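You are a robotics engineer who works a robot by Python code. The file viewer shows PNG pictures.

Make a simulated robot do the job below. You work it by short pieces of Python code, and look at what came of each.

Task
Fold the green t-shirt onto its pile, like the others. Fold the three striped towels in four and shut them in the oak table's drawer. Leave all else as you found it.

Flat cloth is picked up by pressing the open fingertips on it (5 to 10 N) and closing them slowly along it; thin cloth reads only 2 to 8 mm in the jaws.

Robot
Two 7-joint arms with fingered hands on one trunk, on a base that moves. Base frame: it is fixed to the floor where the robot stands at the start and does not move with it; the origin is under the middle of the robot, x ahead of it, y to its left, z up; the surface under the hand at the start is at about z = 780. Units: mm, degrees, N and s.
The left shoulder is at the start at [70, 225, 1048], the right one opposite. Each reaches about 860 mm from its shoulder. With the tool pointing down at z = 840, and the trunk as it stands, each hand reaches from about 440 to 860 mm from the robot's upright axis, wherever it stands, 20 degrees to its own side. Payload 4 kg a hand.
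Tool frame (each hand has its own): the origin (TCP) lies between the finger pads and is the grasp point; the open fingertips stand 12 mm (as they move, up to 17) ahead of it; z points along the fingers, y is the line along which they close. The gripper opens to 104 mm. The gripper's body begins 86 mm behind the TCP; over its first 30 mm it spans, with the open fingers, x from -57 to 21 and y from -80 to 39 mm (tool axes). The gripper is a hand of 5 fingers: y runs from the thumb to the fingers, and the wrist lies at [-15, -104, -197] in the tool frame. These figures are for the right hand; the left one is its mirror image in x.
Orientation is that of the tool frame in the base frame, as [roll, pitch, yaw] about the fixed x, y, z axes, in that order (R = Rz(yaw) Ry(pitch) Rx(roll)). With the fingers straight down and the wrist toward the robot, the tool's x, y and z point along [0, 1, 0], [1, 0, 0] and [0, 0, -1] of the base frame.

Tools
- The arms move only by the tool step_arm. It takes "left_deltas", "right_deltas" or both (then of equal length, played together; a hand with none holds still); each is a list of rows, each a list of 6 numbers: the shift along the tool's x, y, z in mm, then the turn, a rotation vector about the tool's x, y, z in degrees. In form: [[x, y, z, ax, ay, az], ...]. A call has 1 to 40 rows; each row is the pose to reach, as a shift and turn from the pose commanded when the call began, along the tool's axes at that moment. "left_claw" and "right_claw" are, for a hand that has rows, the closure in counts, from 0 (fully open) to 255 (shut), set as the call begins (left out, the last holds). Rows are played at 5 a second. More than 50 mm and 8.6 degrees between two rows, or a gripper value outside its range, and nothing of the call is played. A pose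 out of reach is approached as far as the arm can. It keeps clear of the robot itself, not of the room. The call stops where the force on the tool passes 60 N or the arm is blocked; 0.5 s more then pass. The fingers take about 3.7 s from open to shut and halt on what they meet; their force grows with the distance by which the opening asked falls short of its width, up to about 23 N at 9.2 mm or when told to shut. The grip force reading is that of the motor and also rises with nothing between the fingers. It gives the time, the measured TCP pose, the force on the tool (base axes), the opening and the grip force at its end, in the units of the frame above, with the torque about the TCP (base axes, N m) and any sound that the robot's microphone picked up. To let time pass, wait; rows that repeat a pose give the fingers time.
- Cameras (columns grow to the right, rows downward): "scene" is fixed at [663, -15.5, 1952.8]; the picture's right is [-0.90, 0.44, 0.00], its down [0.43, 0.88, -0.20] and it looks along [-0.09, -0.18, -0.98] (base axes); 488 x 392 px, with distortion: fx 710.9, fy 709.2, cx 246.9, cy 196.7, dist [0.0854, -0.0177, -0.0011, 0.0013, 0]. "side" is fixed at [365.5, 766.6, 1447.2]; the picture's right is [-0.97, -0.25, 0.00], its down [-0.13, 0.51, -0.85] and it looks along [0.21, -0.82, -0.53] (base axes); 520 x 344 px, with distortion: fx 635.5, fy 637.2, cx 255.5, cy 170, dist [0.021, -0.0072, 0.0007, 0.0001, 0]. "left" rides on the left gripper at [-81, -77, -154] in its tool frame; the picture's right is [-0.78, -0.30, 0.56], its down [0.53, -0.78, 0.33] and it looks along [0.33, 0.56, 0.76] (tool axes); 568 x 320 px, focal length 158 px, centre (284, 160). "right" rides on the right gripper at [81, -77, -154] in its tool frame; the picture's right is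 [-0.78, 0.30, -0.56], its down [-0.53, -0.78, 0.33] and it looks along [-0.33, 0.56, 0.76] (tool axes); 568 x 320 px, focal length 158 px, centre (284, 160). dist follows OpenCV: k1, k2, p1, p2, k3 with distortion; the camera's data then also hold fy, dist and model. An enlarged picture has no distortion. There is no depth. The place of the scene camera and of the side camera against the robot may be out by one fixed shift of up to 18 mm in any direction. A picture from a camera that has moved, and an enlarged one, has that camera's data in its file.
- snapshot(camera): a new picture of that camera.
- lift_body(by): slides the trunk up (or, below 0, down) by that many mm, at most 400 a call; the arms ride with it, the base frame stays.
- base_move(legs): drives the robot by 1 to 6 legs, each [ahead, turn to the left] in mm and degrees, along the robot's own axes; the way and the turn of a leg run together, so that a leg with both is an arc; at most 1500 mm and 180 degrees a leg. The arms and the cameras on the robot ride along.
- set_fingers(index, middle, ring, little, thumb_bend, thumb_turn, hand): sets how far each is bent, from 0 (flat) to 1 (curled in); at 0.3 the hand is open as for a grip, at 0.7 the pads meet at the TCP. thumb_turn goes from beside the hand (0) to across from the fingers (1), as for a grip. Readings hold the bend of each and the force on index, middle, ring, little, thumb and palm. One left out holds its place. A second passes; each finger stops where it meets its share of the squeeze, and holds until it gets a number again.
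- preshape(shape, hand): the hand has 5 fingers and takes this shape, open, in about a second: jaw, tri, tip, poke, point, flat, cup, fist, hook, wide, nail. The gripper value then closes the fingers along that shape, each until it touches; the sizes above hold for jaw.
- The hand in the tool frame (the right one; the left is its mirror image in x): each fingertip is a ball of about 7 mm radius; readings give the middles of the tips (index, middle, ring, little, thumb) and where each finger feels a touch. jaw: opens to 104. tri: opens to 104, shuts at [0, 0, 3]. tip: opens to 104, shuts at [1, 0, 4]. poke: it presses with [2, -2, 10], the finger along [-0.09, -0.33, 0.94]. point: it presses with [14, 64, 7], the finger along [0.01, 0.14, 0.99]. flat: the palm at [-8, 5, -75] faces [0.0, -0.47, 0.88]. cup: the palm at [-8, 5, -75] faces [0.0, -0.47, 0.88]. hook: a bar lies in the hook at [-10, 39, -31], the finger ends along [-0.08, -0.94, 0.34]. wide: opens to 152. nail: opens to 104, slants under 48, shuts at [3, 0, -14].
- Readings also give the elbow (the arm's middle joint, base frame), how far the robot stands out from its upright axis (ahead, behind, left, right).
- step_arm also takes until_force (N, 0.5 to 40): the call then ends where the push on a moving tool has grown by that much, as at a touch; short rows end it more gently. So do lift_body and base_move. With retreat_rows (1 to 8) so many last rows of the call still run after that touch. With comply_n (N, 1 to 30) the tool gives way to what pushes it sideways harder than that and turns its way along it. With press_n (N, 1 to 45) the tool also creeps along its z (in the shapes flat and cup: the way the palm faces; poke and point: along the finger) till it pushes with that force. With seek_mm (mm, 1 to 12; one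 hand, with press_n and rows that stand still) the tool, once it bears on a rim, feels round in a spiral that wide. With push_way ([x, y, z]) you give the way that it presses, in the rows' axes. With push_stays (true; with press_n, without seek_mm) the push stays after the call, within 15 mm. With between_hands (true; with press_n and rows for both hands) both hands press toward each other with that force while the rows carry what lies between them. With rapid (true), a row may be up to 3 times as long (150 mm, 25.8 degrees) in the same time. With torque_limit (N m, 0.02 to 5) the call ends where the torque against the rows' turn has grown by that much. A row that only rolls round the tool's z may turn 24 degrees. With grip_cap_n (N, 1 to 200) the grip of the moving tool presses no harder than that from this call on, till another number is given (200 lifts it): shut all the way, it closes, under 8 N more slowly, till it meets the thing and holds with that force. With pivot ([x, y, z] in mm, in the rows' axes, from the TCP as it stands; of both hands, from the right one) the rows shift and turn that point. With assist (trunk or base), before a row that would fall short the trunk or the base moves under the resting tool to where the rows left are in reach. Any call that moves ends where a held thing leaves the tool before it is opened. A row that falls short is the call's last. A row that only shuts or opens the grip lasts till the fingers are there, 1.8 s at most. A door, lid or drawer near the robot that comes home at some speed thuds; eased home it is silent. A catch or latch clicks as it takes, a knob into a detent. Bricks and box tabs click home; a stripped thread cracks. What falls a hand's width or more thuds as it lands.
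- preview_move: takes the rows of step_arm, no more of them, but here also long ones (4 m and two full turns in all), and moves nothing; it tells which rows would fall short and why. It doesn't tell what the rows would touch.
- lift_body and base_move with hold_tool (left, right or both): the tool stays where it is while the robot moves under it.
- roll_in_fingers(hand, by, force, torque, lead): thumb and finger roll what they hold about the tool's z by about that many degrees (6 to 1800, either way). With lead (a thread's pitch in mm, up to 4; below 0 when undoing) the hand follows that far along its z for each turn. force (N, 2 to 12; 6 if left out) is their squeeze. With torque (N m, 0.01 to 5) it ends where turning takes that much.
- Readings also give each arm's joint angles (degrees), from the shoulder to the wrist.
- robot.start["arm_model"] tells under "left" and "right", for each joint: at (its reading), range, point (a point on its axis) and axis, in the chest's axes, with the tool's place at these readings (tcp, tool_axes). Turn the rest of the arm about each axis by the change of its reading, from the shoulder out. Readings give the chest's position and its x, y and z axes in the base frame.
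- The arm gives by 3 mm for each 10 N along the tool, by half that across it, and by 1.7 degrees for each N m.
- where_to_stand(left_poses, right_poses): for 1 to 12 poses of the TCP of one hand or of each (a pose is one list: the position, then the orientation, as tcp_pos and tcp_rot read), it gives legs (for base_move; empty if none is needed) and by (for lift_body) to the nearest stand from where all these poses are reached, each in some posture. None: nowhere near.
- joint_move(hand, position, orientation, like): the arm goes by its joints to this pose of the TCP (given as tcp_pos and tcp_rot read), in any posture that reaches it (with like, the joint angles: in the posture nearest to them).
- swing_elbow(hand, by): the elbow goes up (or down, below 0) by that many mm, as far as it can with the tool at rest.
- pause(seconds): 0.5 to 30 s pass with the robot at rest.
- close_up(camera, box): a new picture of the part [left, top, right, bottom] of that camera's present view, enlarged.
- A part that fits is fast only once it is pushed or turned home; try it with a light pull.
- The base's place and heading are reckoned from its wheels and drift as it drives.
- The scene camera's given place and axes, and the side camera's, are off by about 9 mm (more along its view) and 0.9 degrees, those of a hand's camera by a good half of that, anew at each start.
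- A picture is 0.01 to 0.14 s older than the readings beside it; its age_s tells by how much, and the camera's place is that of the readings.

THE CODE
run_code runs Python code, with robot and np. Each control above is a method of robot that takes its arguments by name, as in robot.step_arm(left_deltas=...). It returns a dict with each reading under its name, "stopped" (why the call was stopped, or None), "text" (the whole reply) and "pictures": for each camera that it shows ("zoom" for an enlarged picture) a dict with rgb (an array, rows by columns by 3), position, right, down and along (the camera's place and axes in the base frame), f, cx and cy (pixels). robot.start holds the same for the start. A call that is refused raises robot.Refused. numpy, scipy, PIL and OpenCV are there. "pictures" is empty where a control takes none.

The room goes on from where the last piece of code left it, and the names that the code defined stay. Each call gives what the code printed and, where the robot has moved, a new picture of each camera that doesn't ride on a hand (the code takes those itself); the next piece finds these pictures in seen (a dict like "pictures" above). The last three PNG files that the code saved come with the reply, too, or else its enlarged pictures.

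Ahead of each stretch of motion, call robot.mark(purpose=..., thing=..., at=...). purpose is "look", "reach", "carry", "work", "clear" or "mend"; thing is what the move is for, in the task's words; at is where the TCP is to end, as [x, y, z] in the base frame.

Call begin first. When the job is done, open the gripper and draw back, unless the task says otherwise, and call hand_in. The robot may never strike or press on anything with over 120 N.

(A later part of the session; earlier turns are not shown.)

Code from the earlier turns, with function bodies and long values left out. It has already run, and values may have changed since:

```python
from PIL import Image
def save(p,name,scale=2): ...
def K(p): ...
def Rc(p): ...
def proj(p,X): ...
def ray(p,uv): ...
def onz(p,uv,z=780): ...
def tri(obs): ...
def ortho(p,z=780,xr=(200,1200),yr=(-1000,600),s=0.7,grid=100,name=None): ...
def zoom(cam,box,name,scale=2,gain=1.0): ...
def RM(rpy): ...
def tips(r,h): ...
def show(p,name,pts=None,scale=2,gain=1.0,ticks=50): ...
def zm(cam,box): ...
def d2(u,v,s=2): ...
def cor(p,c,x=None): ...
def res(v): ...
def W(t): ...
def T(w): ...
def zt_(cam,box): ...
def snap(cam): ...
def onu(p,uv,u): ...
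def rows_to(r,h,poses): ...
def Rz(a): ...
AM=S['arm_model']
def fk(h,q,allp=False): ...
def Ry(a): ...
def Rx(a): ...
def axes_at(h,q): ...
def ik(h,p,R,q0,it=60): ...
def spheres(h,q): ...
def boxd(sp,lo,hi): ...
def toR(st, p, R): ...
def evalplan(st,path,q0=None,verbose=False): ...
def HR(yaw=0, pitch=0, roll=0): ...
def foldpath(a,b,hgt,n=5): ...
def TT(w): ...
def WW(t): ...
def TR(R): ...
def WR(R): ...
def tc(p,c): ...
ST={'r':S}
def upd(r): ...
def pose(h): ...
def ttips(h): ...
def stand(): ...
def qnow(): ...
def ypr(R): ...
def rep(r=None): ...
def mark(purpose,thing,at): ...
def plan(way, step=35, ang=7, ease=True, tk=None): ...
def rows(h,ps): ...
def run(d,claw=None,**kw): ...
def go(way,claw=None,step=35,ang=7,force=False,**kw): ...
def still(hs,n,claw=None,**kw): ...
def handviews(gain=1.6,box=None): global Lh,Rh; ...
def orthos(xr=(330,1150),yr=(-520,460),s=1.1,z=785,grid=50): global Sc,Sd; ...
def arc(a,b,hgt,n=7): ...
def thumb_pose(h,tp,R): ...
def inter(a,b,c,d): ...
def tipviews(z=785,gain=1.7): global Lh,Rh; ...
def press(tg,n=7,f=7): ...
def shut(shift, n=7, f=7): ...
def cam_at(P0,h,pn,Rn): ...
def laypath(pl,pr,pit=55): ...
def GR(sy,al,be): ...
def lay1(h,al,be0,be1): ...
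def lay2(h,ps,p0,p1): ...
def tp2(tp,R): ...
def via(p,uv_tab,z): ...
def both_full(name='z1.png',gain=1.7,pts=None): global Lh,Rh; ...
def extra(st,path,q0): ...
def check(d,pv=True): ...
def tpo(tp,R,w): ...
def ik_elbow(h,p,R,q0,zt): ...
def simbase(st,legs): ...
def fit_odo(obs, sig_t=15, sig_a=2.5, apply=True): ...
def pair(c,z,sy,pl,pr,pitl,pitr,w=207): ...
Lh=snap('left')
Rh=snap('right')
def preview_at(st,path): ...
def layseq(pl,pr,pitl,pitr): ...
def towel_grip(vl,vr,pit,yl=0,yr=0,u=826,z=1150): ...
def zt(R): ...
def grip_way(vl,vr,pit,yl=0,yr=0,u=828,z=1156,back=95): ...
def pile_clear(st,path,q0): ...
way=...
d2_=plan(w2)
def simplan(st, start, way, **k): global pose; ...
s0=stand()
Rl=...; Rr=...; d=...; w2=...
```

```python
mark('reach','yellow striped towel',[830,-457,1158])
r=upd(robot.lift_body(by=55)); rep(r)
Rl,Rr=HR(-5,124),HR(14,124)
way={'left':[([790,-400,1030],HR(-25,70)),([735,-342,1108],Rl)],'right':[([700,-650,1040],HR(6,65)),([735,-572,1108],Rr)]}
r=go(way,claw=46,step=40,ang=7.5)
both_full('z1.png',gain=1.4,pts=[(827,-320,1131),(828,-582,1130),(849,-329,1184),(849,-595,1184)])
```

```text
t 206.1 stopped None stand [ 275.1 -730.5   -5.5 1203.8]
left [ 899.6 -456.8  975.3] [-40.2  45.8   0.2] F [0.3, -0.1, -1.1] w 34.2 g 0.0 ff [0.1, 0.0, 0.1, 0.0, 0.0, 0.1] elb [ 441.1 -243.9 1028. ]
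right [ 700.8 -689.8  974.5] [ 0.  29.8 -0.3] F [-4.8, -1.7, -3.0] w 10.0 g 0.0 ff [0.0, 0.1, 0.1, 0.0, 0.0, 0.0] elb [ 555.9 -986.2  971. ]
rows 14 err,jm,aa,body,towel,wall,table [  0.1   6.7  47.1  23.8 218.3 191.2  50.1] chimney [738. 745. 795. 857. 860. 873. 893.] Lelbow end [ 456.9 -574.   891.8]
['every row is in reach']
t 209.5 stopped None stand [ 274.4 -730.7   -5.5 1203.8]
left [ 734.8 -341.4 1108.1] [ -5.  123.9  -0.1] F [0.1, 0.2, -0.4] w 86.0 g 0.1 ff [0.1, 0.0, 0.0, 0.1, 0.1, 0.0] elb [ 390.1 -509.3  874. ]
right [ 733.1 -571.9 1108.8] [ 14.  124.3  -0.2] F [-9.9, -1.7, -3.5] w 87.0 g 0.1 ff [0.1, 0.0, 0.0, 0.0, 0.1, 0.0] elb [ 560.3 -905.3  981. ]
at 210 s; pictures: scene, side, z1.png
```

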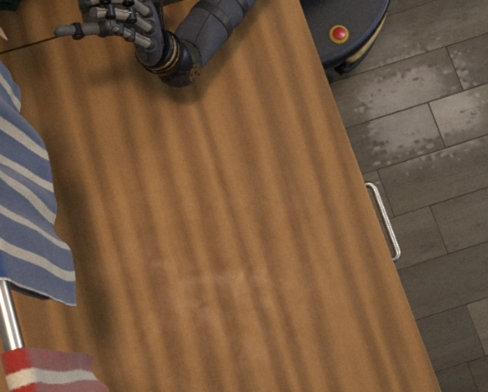

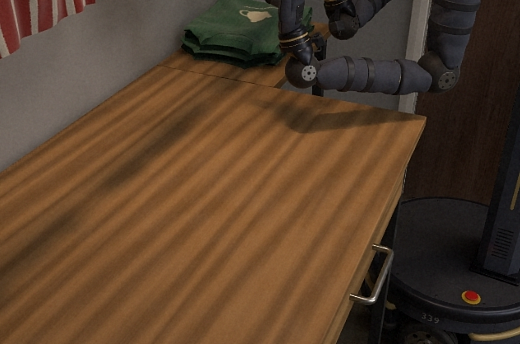

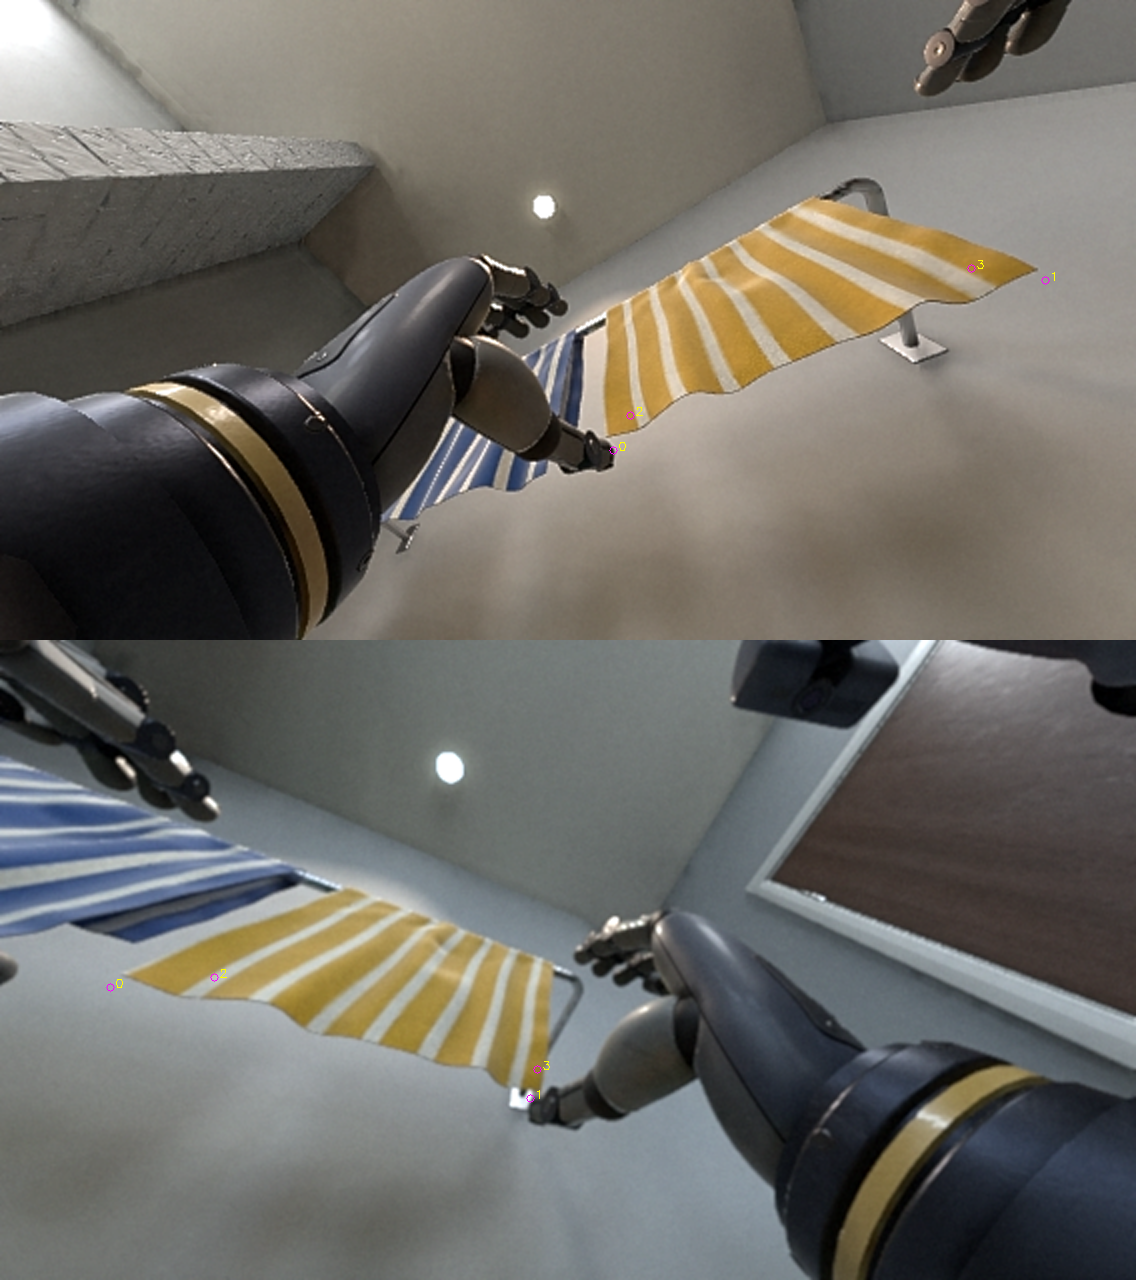

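```python
print(qnow()); print(ST['r']['text'][:2500])
print(tri([(Lh,d2(606,436)),(Rh,d2(123,974-640))]), tri([(Lh,d2(1037,269)),(Rh,d2(543,1089-640))]))
L1=zt_('left',[270,170,390,250]); L2=zt_('left',[440,100,560,180]); R1=zt_('right',[40,130,160,210]); R2=zt_('right',[200,170,320,250])
print(L1['rgb'].shape)
def mosaic(ps,name,pts=None,gain=1.4,scale=1):
    ims=[]
    for p in ps:
        show(p,name,pts,scale=scale,gain=gain); ims.append(np.array(Image.open(name)))
    H=max(i.shape[0] for i in ims); Wd=max(i.shape[1] for i in ims)
    ims=[np.pad(i,((0,H-i.shape[0]),(0,Wd-i.shape[1]),(0,0))) for i in ims]
    if len(ims)==4: im=np.vstack([np.hstack(ims[:2]),np.hstack(ims[2:])])
    else: im=np.hstack(ims)
    Image.fromarray(im).save(name); print('tile',Wd,H)
mosaic([L1,L2,R1,R2],'z2.png')
```

```text
{'left': [1.6, -1.3, 43.8, 100.3, 163.7, -66.0, -132.1], 'right': [46.3, -10.3, -93.6, 68.1, -115.4, -91.8, 117.6]}
time_s: 209.5
left_tcp_pos: [658.0, -465.6, 1108.1]
left_tcp_rot: [56.1, 0.1, 75.3]
left_contact_force: [0.1, 0.2, -0.4]
left_ft_torque: [0.39, 0.36, 0.04]
left_width: 86.0
left_gripper_force: 0.1
left_shape: jaw
left_bend: [0.37, 0.37, 0.37, 0.38, 0.37, 0.98]
left_finger forces: [0.1, 0.0, 0.0, 0.1, 0.1, 0.0]
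left_fingertips: [[-6.5, 49.9, 4.0], [11.0, 50.1, 3.2], [28.3, 49.3, 0.8], [42.6, 50.2, -14.8], [0.5, -50.8, 3.2]]
left_joint angles: [1.6, -1.3, 43.8, 100.3, 163.7, -66.0, -132.1]
left_elbow: [290.0, -573.0, 874.0]
right_tcp_pos: [617.5, -692.5, 1108.8]
right_tcp_rot: [55.7, 0.2, 94.3]
right_contact_force: [-9.9, -1.7, -3.5]
right_ft_torque: [0.07, 1.0, -0.31]
right_width: 87.0
right_gripper_force: 0.1
right_shape: jaw
right_bend: [0.37, 0.37, 0.37, 0.39, 0.37, 0.99]
right_finger forces: [0.1, 0.0, 0.0, 0.0, 0.1, 0.0]
right_fingertips: [[5.5, 50.2, 4.7], [-10.2, 50.7, 4.3], [-27.6, 49.8, 0.1], [-41.6, 49.2, -15.5], [-0.8, -51.2, 2.6]]
right_joint angles: [46.3, -10.3, -93.6, 68.1, -115.4, -91.8, 117.6]
right_elbow: [391.0, -992.0, 981.0]
left joints allow a turn about the tool's z of: [100.0, -20.0]
right joints allow a turn about the tool's z of: [10.0, -80.0]
trunk travel left (down, up): [-699.0, 241.0]
robot x, y, heading: [139.4, -767.9, -15.2]
stands out: [480.0, 270.0, 500.0, 310.0]
chest position: [138.6, -771.7, 1203.8]
chest axes: [[0.9648, -0.2628, 0.0002], [0.2628, 0.9648, 0.0001], [-0.0003, 0.0, 1.0]]
stops so far: 1
(array([ 823. , -317.4, 1141. ]), [1.4386724922623906, 1.4386724922624874]) (array([ 835.8, -595.8, 1148.5]), [0.8653302544044966, 0.8653302544043896])
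(320, 568, 3)
tile 568 320
at 210 s; pictures: z2.png
```

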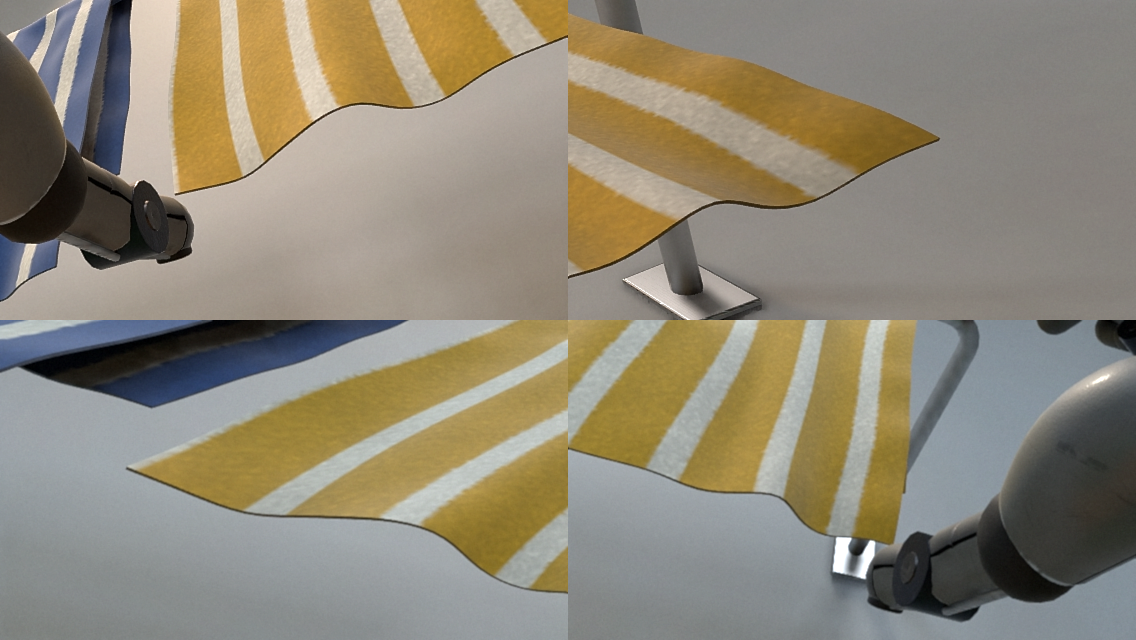

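```python
for a,b,n in(((L1,(175,194)),(R1,(127,147)),'Lcorner'),((L1,(252,173)),(R1,(256,193)),'Lstripe'),((L1,(320,113)),(R1,(404,201)),'Lstripe2'),((L2,(371,139)),(R2,(325,224)),'Rcorner'),((L2,(268,186)),(R2,(273,217)),'Rstripe'),((L2,(126,208)),(R2,(202,174)),'Rstripe2')):
    print(n,tri([a,b]),'z1135:',onz(*a,1135),onz(*b,1135))
def taus(h):
    r=ST['r']; C=np.array(r['chest axes']); t,R,ps,ax=axes_at(h,np.array(r[h+'_joint angles']))
    F=C@np.array(r[h+'_contact_force']); M=C@np.array(r[h+'_ft_torque'])
    return np.cross(ax,(t-ps)/1000)@F+ax@M
print(np.round(taus('left'),2).tolist(),np.round(taus('right'),2).tolist())
print(Lh['position'],Rh['position'])
```

```text
Lcorner (array([ 824. , -316.5, 1141.2]), [1.0017684879737077, 1.0017684879735562]) z1135: [ 816.7 -320.  1135. ] [ 818.9 -322.5 1135. ]
Lstripe (array([ 829.3, -348.3, 1141.6]), [0.8063609164047236, 0.8063609164044861]) z1135: [ 821.7 -350.8 1135. ] [ 823.4 -353.8 1135. ]
Lstripe2 (array([ 825.9, -382. , 1152.5]), [1.5182683850405332, 1.5182683850407666]) z1135: [ 807.9 -384.8 1135. ] [ 810.4 -393.1 1135. ]
Rcorner (array([ 835. , -593.9, 1145.1]), [0.2675787619412529, 0.2675787619412791]) z1135: [ 824.5 -584.1 1135. ] [ 824.5 -589.6 1135. ]
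Rstripe (array([ 840.7, -572.8, 1147.9]), [1.0039114259479078, 1.0039114259477937]) z1135: [ 826.3 -561.4 1135. ] [ 828.  -568.9 1135. ]
Rstripe2 (array([ 827.7, -538. , 1148. ]), [1.2339412305218298, 1.2339412305218806]) z1135: [ 813.8 -528.9 1135. ] [ 816.  -536.4 1135. ]
[-0.59, 0.22, 0.11, -0.32, -0.53, 0.18, -0.14] [-3.14, -0.01, -2.29, 1.08, -0.38, -0.59, -0.15]
[ 644.8 -413.8  955.9] [ 631.1 -511.2  956.6]
at 210 s; pictures: none, as the robot has not moved
```

```python
way={'left':[([795,-338,1132],Rl),([828,-338,1164],Rl)],'right':[([802,-573,1132],Rr),([836,-573,1165],Rr)]}
r=go(way,claw=70,step=25)
Lh=zt_('left',[215,110,375,270]);Rh=zt_('right',[193,110,353,270])
mosaic([Lh,Rh],'z1.png',scale=2)
```

```text
rows 6 err,jm,aa,body,towel,wall,table [  0.2   7.6  49.   85.4 128.2 263.2  52.9] chimney [910. 919. 929. 939. 947. 954.] Lelbow end [ 526.8 -548.3  917.4]
['every row is in reach']
t 211.3 stopped None stand [ 274.8 -730.3   -5.5 1204.4]
left [ 828.4 -337.3 1164.4] [ -5.  123.8  -0.1] F [-0.8, -0.2, -0.6] w 77.6 g 0.0 ff [0.0, 0.1, 0.0, 0.1, 0.0, 0.0] elb [ 481.8 -493.6  896. ]
right [ 836.8 -572.3 1165.4] [ 14.1 123.9   0.1] F [-9.4, -0.1, -4.1] w 78.0 g 0.1 ff [0.0, 0.0, 0.1, 0.0, 0.1, 0.0] elb [ 592.5 -879.5 1031. ]
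tile 1136 640
at 211 s; pictures: scene, side
```

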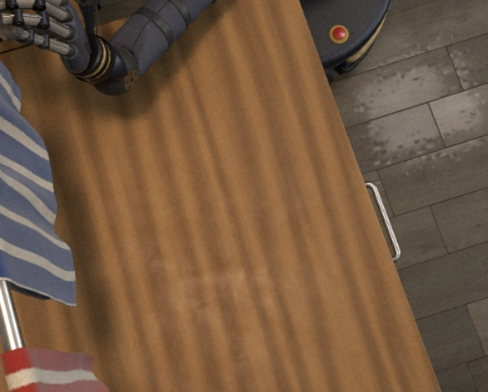

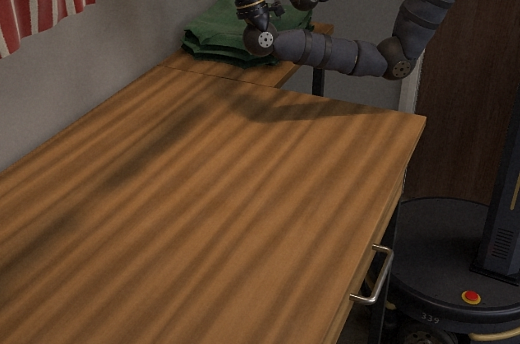

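View z1.png

```text
The path z1.png is not an absolute path, it should start with `/`. Maybe you meant /z1.png?
```

```python
import os; print(os.getcwd())
show(Lh,'h1.png',[pose('left')[0]],gain=1.4); show(Rh,'h2.png',[pose('right')[0]],gain=1.4)
```

```text
/workdir/runs/start0
at 211 s; pictures: h1.png, h2.png
```

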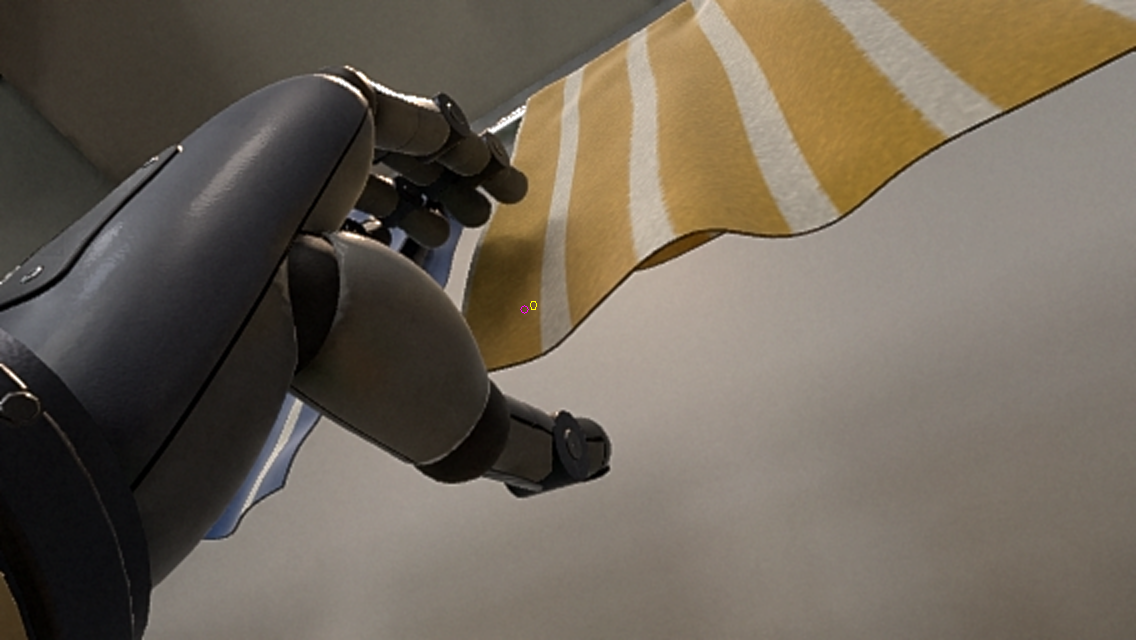

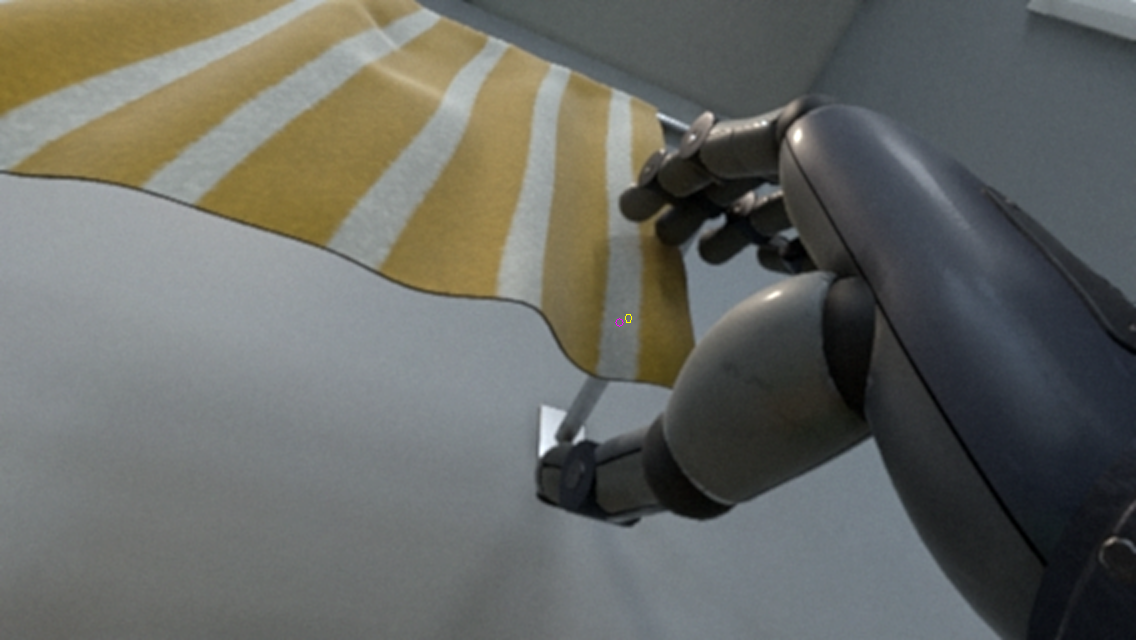

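```python
a=tri([(L1,(252,173)),(R1,(256,193)),(Lh,d2(557,342))]); b=tri([(L2,(268,186)),(R2,(273,217)),(Rh,d2(617,379))])
print(a,b)
for h,x in(('left',a[0]),('right',b[0])):
    p,R=pose(h); print(h,'edge in tool',R.T@(x-p))
print(tri([(L1,(252,173)),(Lh,d2(557,342))]),tri([(R2,(273,217)),(Rh,d2(617,379))]))
```

```text
(array([ 827.9, -349.4, 1140.5]), [0.8381784401804975, 0.9993976329328378, 0.6517887677877756]) (array([ 842.8, -573.6, 1149.1]), [1.5902823701808797, 0.572233408381312, 1.0433738466528466])
left edge in tool [-12.  -20.2 -12.9]
right edge in tool [ -2.7 -16.6  -4.5]
(array([ 829.8, -348.2, 1143.5]), [0.4153837617605141, 0.4153837617603636]) (array([ 844.3, -573.9, 1149.6]), [0.23272687544354542, 0.23272687544367332])
at 211 s; pictures: none, as the robot has not moved
```

```python
mark('reach','yellow striped towel',[836,-455,1168])
n=7
a={'left_deltas':[[0,0,3*min(1,(i+1)/2),0,0,0] for i in range(n)],'right_deltas':[[0,0,11*min(1,(i+1)/2),0,0,0] for i in range(n)],'left_claw':255,'right_claw':255}
r=upd(robot.step_arm(**a)); rep(r)
Lh=zt_('left',[215,110,375,270]);Rh=zt_('right',[193,110,353,270])
show(Lh,'h1.png',gain=1.4); show(Rh,'h2.png',gain=1.4)
```

```text
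t 213.2 stopped None stand [ 274.8 -730.5   -5.5 1204.4]
left [ 830.8 -337.9 1165.5] [ -5.  123.8  -0.1] F [-0.2, -0.2, -1.4] w 29.2 g 0.1 ff [0.1, 0.1, 0.0, 0.1, 0.1, 0.1] elb [ 484.  -494.3  896. ]
right [ 845.9 -570.5 1170.8] [ 14.1 123.9   0.1] F [-8.5, -1.1, -2.7] w 26.4 g 0.1 ff [0.0, 0.1, 0.1, 0.0, 0.0, 0.0] elb [ 593.4 -873.3 1037. ]
at 214 s; pictures: scene, side, h1.png, h2.png
```

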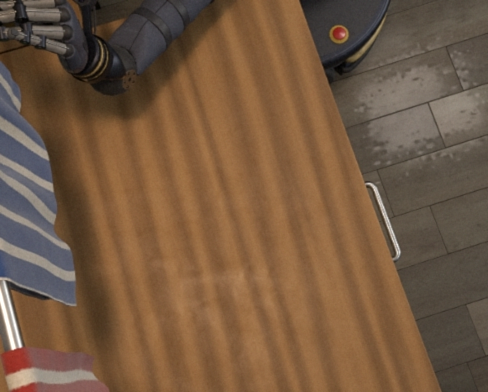

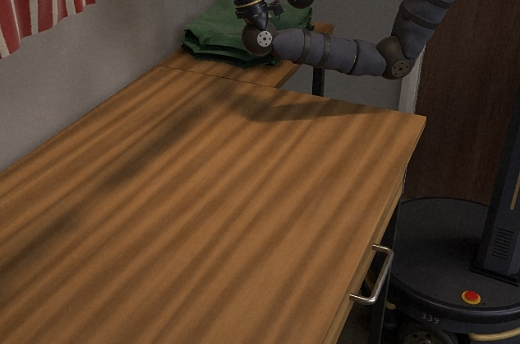

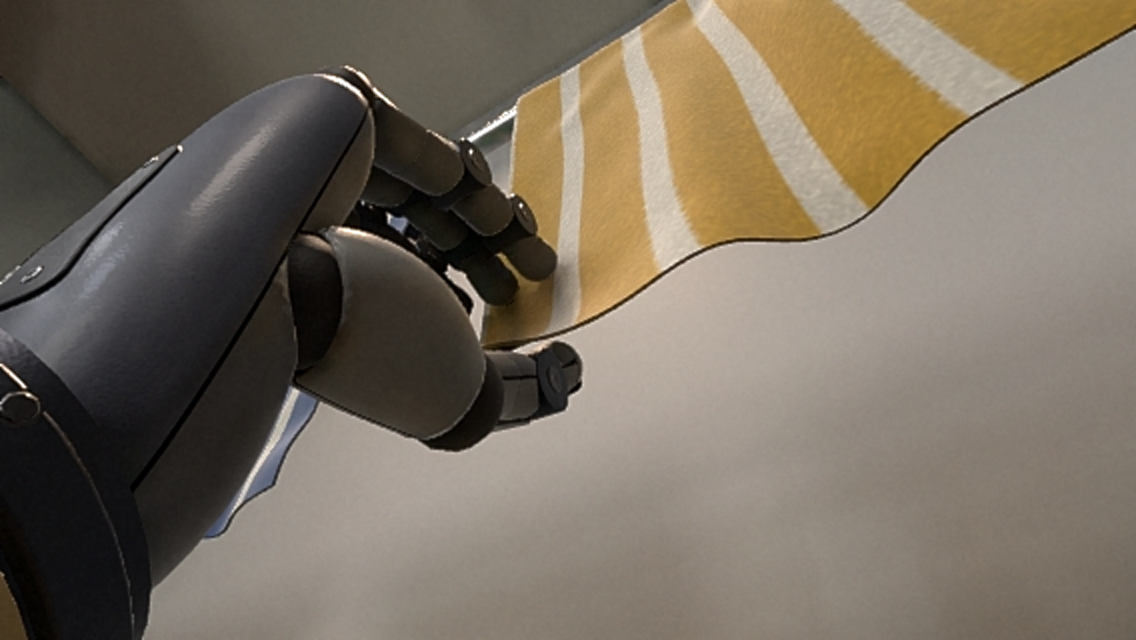

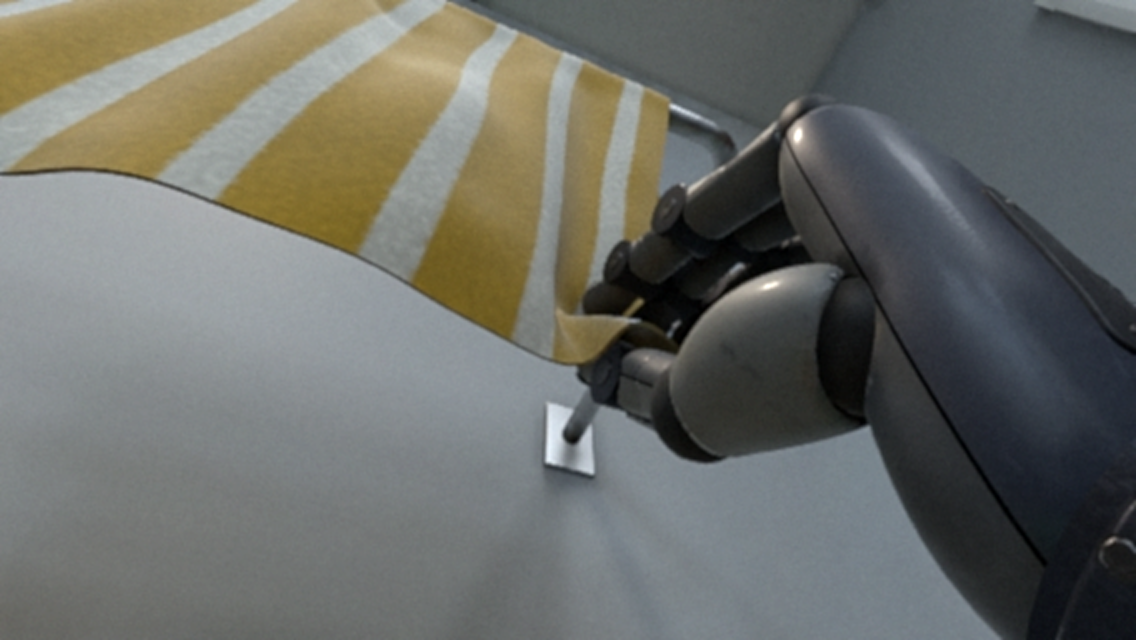

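```python
r=robot.snapshot(camera='left'); print([k for k in r if k!='text'][:12])
Lh=zt_('left',[215,110,375,270]);Rh=zt_('right',[193,110,353,270])
show(Lh,'h1.png',gain=1.4); show(Rh,'h2.png',gain=1.4)
print(r['text'][:600])
```

```text
['stopped', 'taken', 'pictures']
taken
at 215 s; pictures: h1.png, h2.png
```

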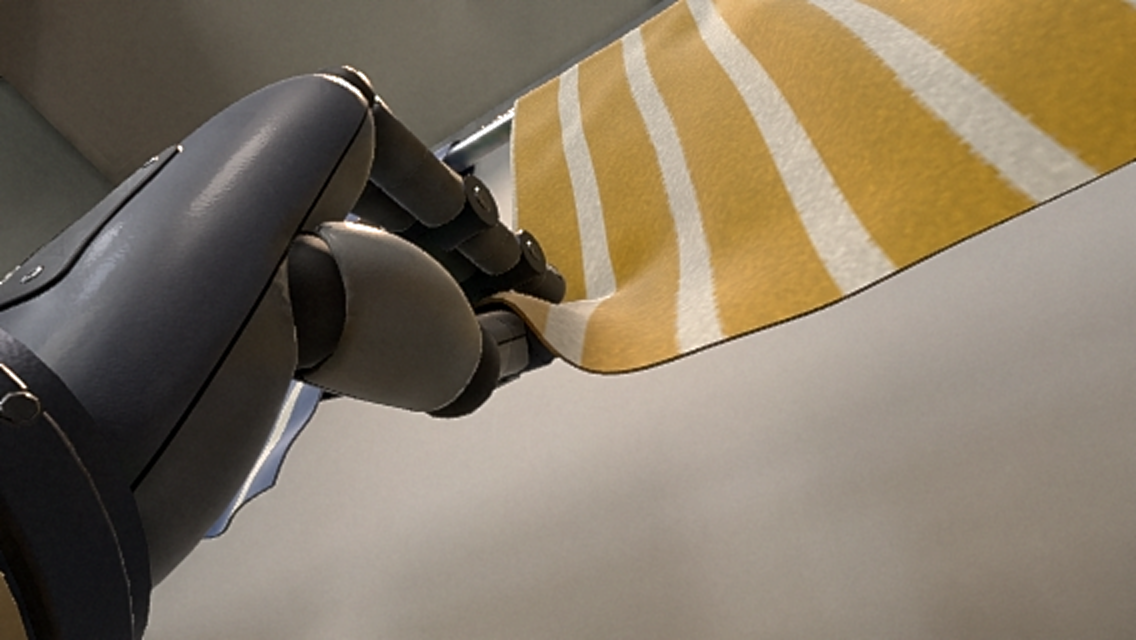

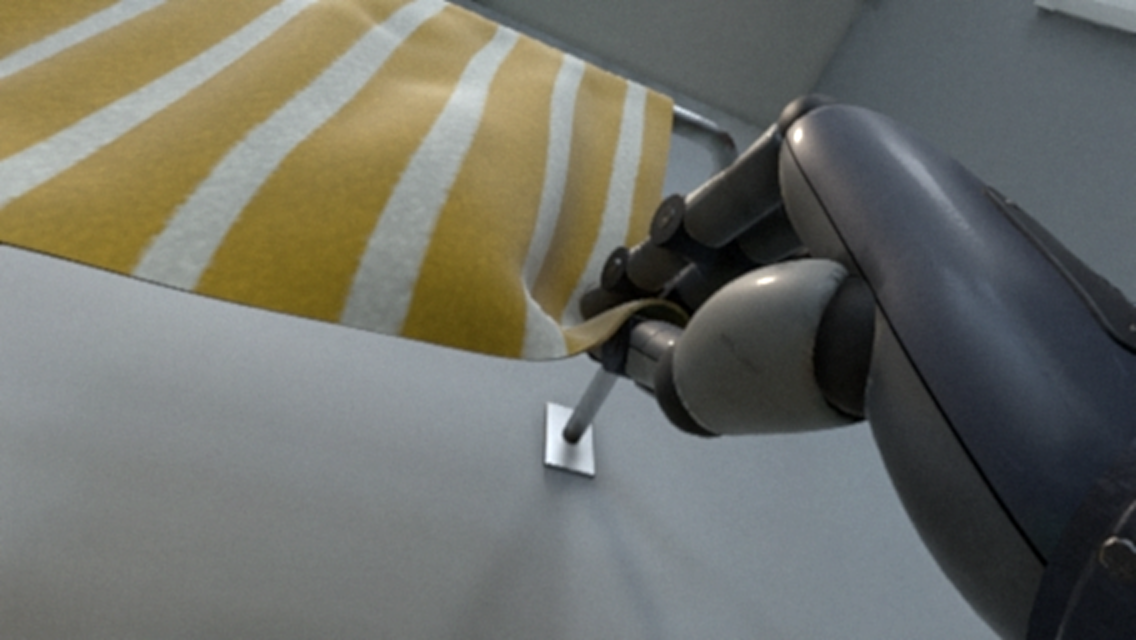

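```python
def colclear(st,path,q0):
    # clearance of left arm to chimney, and elbows
    return np.round(min(a for a,b in extra(st,path,q0)))
def pinch_pair(vc,far,un=425,uf=598,z=794,roll=0,pit=0):
    o={}
    for h,y,s in(('left',-90,1),('right',90,-1)):
        u=uf if h==far else un
        o[h]=(np.array([u,vc,z],float),HR(y,pit,s*(roll if h==far else 0)))
    return o
qn={h:AM[h]['at'] for h in AM}
print(qn)
def lead(tg):
    # lead-in from a neutral pose
    return tg
for vc,far in((254,'left'),(254,'right'),(-42,'left'),(-42,'right'),(-338,'right'),(-338,'left')):
  for st in([(-30,-42,0,1120),(-30,-42,10,1120),(-30,20,5,1120)] if vc>0 else [(-30,-42,0,1120)] if vc>-100 else [(-30,-42,0,1120),(-30,-42,-10,1120),(-30,-200,0,1120)]):
    tg=pinch_pair(vc,far)
    path={h:[(np.array([450,st[1]+s*200,900.]),HR(-s*45)),(tg[h][0]+[0,0,80],tg[h][1]),tg[h]] for h,s in(('left',1),('right',-1))}
    print(vc,far,st,np.round(evalplan(st,path,qn)),colclear(st,path,qn))
print('drawer')
for cz in(1120,1220):
 for vc in(-200,-42,120):
  for far in('left','right'):
    st=(-30,-42,0,cz); tg=pinch_pair(vc,far,175,348,690)
    path={h:[(np.array([450,st[1]+s*200,900.]),HR(-s*45)),(tg[h][0]+[0,0,230],tg[h][1]),tg[h]] for h,s in(('left',1),('right',-1))}
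    print(cz,vc,far,np.round(evalplan(st,path,qn)),colclear(st,path,qn))
```

```text
{'left': [64.5, 39.37, -48.78, 110.41, 46.4, -97.33, 50.61], 'right': [31.76, 57.04, -5.11, 122.55, 56.48, -98.66, 29.82]}
254 left (-30, -42, 0, 1120) [  0.   3.  52. 115. 275. 432.  45.] 19.0
254 left (-30, -42, 10, 1120) [ 25.   3.  50. 109. 275. 432.  45.] 20.0
254 left (-30, 20, 5, 1120) [  0.  16.  62. 109. 275. 432.  45.] -12.0
254 right (-30, -42, 0, 1120) [ 68.   3.  59. 130. 323. 472.  45.] -15.0
254 right (-30, -42, 10, 1120) [ 29.   3.  52. 130. 294. 457.  45.] -7.0
254 right (-30, 20, 5, 1120) [ 18.   3.  53. 130. 285. 445.  45.] -15.0
-42 left (-30, -42, 0, 1120) [  0.  23.  62. 156. 275. 432.  45.] 19.0
-42 right (-30, -42, 0, 1120) [  0.  23.  62. 150. 275. 432.  45.] 19.0
-338 right (-30, -42, 0, 1120) [  0.   3.  37. 115. 275. 432.  45.] 19.0
-338 right (-30, -42, -10, 1120) [ 26.   3.  46. 121. 275. 432.  45.] 16.0
-338 right (-30, -200, 0, 1120) [  0.  23.  62. 139. 275. 432.  45.] 144.0
-338 left (-30, -42, 0, 1120) [ 68.   3.  58. 130. 325. 474.  45.] 19.0
-338 left (-30, -42, -10, 1120) [ 65.   3.  81. 130. 279. 426.  34.] 16.0
-338 left (-30, -200, 0, 1120) [  1.   3.  62. 131. 275. 432.  45.] 144.0
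drawer
1120 -200 left [ 66.   3.  29. 113. 441. 586.  -2.] 19.0
1120 -200 right [  0.  16.  62. -26. 441. 586.  -2.] 19.0
1120 -42 left [ 40.   3.  34.  16. 441. 586.  -2.] 19.0
1120 -42 right [ 40.   3.  34.  16. 441. 586.  -2.] 19.0
1120 120 left [  0.  15.  62. -26. 441. 586.  -2.] 4.0
1120 120 right [ 65.   3.  30. 104. 441. 586.  -2.] -34.0
1220 -200 left [ 45.   3.  55.  97. 441. 586.  -2.] 3.0
1220 -200 right [  0.  19.  62. -10. 441. 586.  -2.] 3.0
1220 -42 left [ 25.   3.  53.   5. 441. 586.  -2.] 3.0
1220 -42 right [ 25.   3.  53.   5. 441. 586.  -2.] 3.0
1220 120 left [  0.  20.  62. -10. 441. 586.  -2.] 2.0
1220 120 right [ 44.   3.  56.  88. 441. 586.  -2.] -55.0
at 215 s; pictures: none, as the robot has not moved
```

```python
for cz in(1270,1320,1370):
 for vc in(-200,-42,110):
  for far in('left','right'):
    st=(-30,-42,0,cz); tg=pinch_pair(vc,far,180,353,690)
    path={h:[(np.array([450,st[1]+s*200,1000.]),HR(-s*45)),(tg[h][0]+[150,0,280],tg[h][1]),(tg[h][0]+[0,0,230],tg[h][1]),tg[h]] for h,s in(('left',1),('right',-1))}
    print(cz,vc,far,np.round(evalplan(st,path,qn)),colclear(st,path,qn),[x[:90] for x in preview_at(st,path)])
```

```text
1270 -200 left [ 22.   3.  62.  92. 292. 527.  -7.] 8.0 ['right hand would fall short: row 3 (row 3: joint 4 at its end (1 is at the shoulder); shor']
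1270 -200 right [  0.  24.  62.  40. 292. 527.  -7.] 8.0 ['every row is in reach']
1270 -42 left [  2.   3.  62.  41. 292. 527.  -7.] 8.0 ['every row is in reach']
1270 -42 right [  2.   3.  62.  41. 292. 527.  -7.] 8.0 ['every row is in reach']
1270 110 left [  0.  23.  62.  40. 292. 527.  -7.] 8.0 ['every row is in reach']
1270 110 right [ 23.   3.  62.  85. 292. 527.  -7.] -55.0 ['left hand would fall short: row 3 (row 3: joint 4 at its end (1 is at the shoulder); short']
1320 -200 left [  0.   4.  62.  77. 292. 527.  -7.] 3.0 ['every row is in reach']
1320 -200 right [  0.  27.  62.  63. 292. 527.  -7.] 3.0 ['every row is in reach']
1320 -42 left [  0.   9.  62.  63. 293. 527.  -7.] 3.0 ['every row is in reach']
1320 -42 right [  0.   9.  62.  63. 292. 527.  -7.] 3.0 ['every row is in reach']
1320 110 left [  0.  26.  62.  63. 292. 527.  -7.] 3.0 ['every row is in reach']
1320 110 right [  0.   4.  62.  73. 292. 527.  -7.] -55.0 ['every row is in reach']
1370 -200 left [  5.   3.  62.  56. 293. 527.  -2.] 3.0 ["left hand would fall short: row 4 (row 4: the arm would meet the robot's body; short by 32"]
1370 -200 right [  0.  22.  62.  63. 292. 527.  -7.] 3.0 ['every row is in reach']
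1370 -42 left [  0.  17.  62.  63. 292. 527.  -7.] 3.0 ['every row is in reach']
1370 -42 right [  0.  17.  62.  63. 292. 527.  -7.] 3.0 ['every row is in reach']
1370 110 left [  0.  23.  62.  63. 292. 527.  -7.] 3.0 ['every row is in reach']
1370 110 right [  3.   3.  62.  56. 292. 527.  -4.] -46.0 ["right hand would fall short: row 4 (row 4: the arm would meet the robot's body; short by 2"]
at 215 s; pictures: scene, side
```

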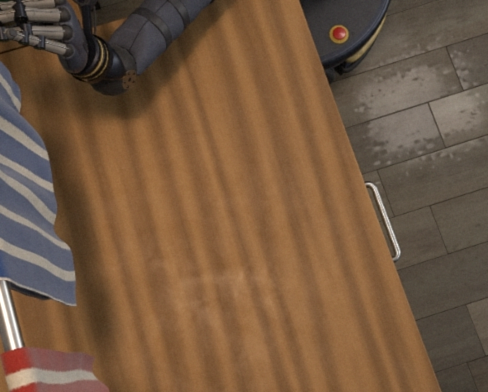

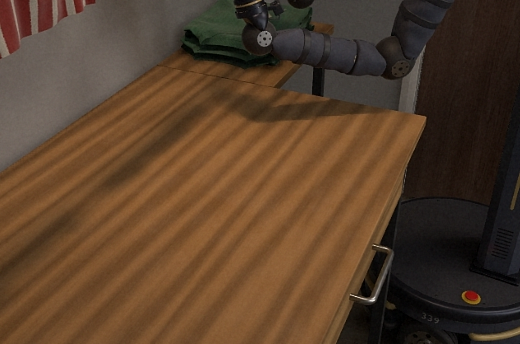

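```python
mark('carry','yellow striped towel',[470,-440,1290])
way={'left':[([775,-337,1215],HR(-6,120)),([700,-337,1290],HR(-8,108))],'right':[([782,-572,1217],HR(14,120)),([700,-573,1290],HR(14,108))]}
r=go(way,step=30)
both_full('z1.png',gain=1.4)
o=simbase(stand(),[[-220,0],[-120,-85],[-290,0],[0,90]])
```

```text
rows 7 err,jm,aa,body,towel,wall,table [  0.1   9.5  51.4  86.7  99.7 272.4  46.8] chimney [943. 928. 912. 892. 874. 858. 846.] Lelbow end [ 390.6 -417.5  889. ]
['every row is in reach']
t 217.8 stopped None stand [ 275.  -730.5   -5.5 1204.3]
left [ 699.3 -336.7 1289.9] [ -8.1 108.4   0.2] F [0.2, -1.8, -1.8] w 0.0 g 23.0 ff [0.1, 0.0, 0.0, 0.0, 0.0, 0.0] elb [ 363.  -392.2  897. ]
right [ 699.6 -572.9 1290.4] [ 13.9 107.9  -0.1] F [-7.0, 0.8, -3.5] w 0.0 g 23.0 ff [0.0, 0.0, 0.0, 0.1, 0.1, 0.0] elb [ 617.8 -920.8 1061. ]
end [ -14.4 -338.    -0.5] leg clearance 35.9793729831934
at 219 s; pictures: scene, side, z1.png
```

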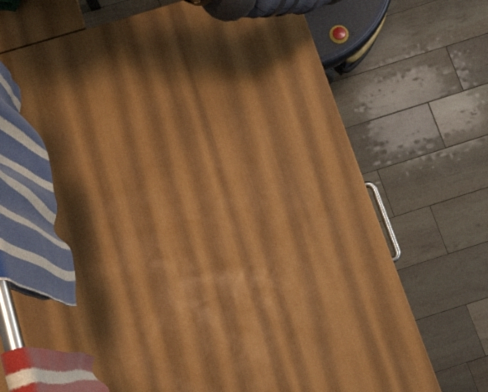

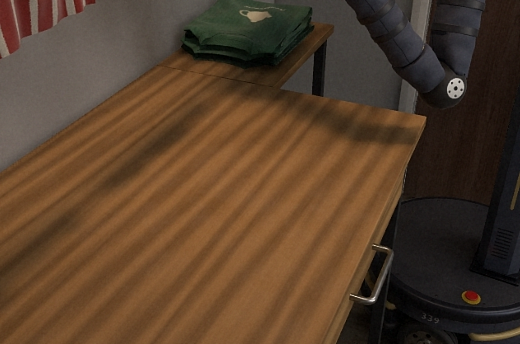

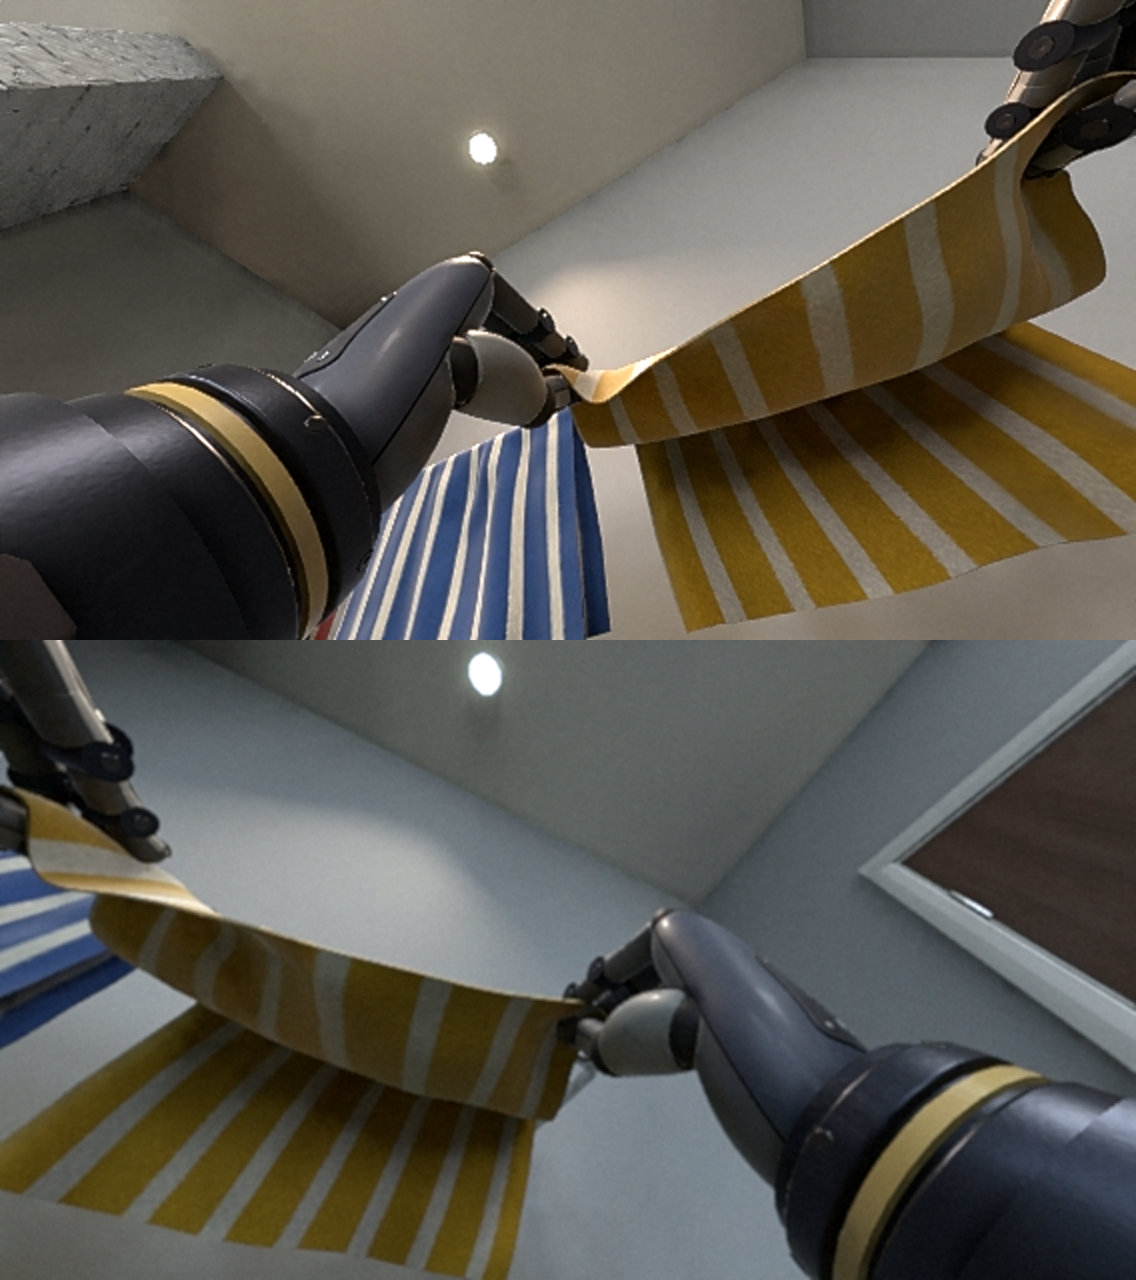

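```python
legs=[[-220,0],[-120,-92],[-290,0],[0,97.5]]
o=simbase(stand(),legs)
mark('carry','yellow striped towel',[450,-60,1290])
r=upd(robot.base_move(legs=legs)); rep(r)
both_full('z1.png',gain=1.4)
```

```text
end [  27.1 -337.6   -0. ] leg clearance 35.9793729831934
t 230.7 stopped None stand [  34.3 -342.7    0.6 1204.3]
left [ 414.2   93.6 1289.6] [ -2.  108.4   0.1] F [-1.0, 0.5, 0.7] w 0.0 g 23.1 ff [0.0, 0.0, 0.0, 0.0, 0.0, 0.0] elb [ 86.5   2.8 897. ]
right [ 438.9 -140.6 1290.6] [ 20.4 108.3   0.2] F [-7.1, -1.0, -3.7] w 0.0 g 23.1 ff [0.0, 0.0, 0.1, 0.0, 0.0, 0.1] elb [ 394.9 -495.3 1060. ]
at 232 s; pictures: scene, side, z1.png
```

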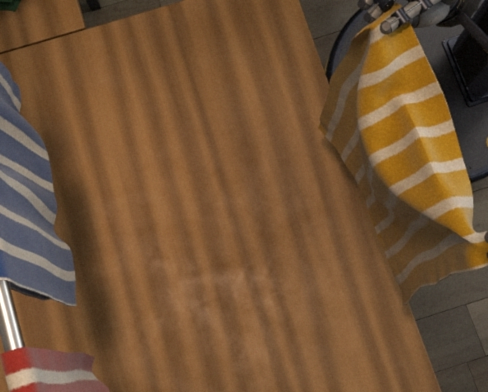

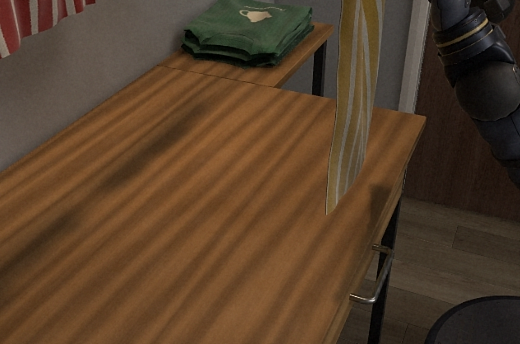

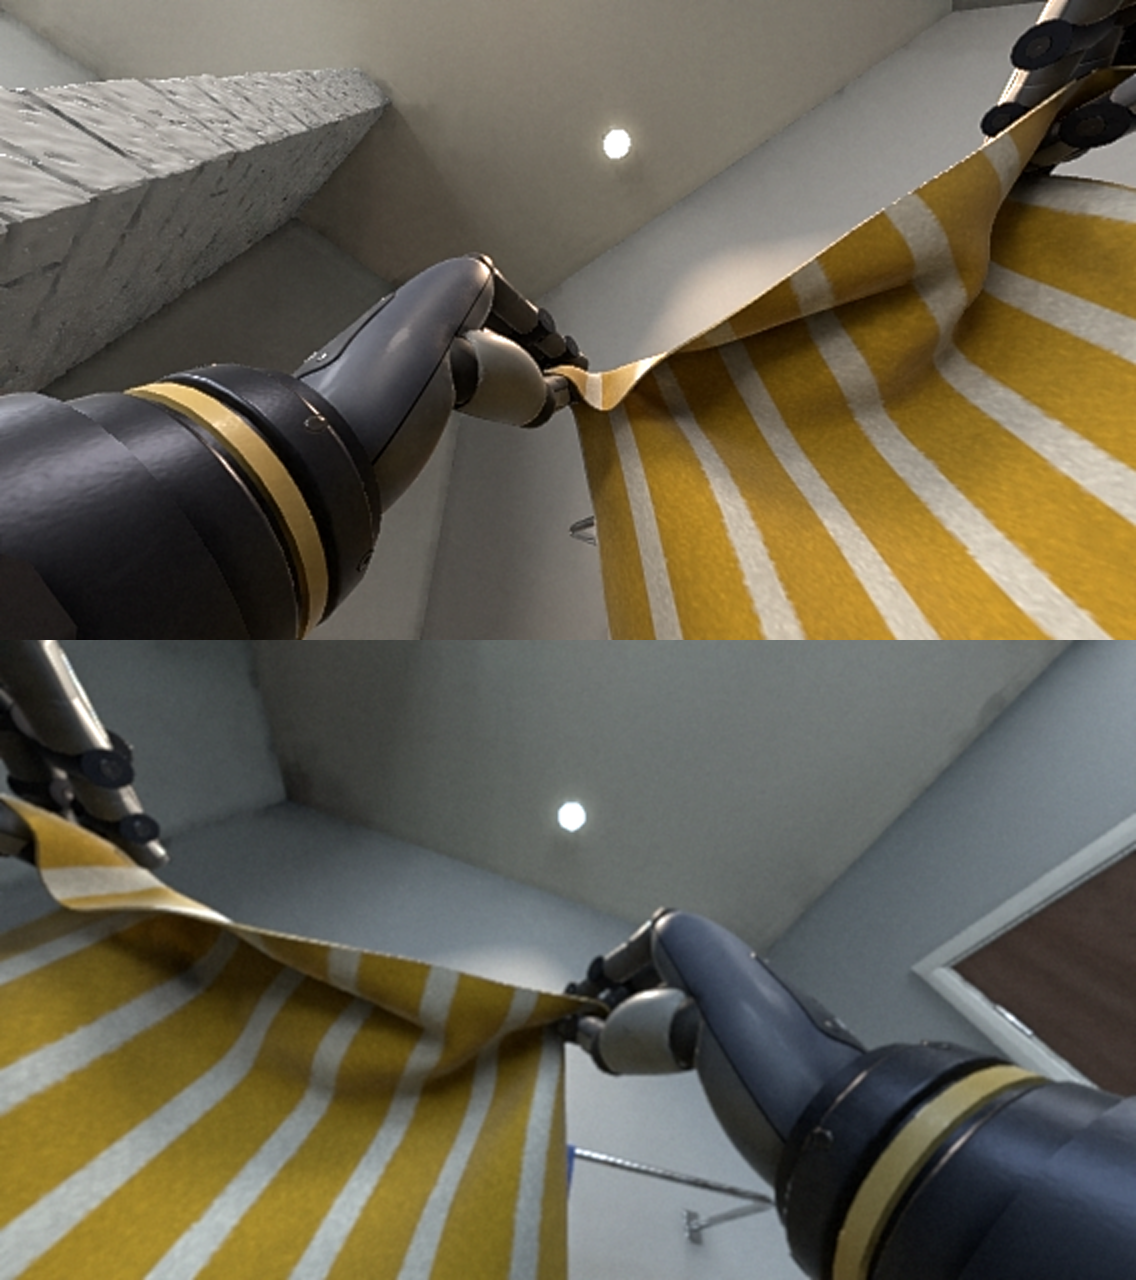

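```python
A=zt_('scene',[290,0,488,160]); B=zt_('scene',[290,170,488,330]); C=zt_('side',[270,110,420,230])
pts=np.vstack([ttips('left')[[0,1,4]],ttips('right')[[0,1,4]]])
show(A,'a.png',pts,gain=1.5); show(B,'b.png',pts,gain=1.5); show(C,'c.png',gain=1.5)
```

```text
at 233 s; pictures: a.png, b.png, c.png
```

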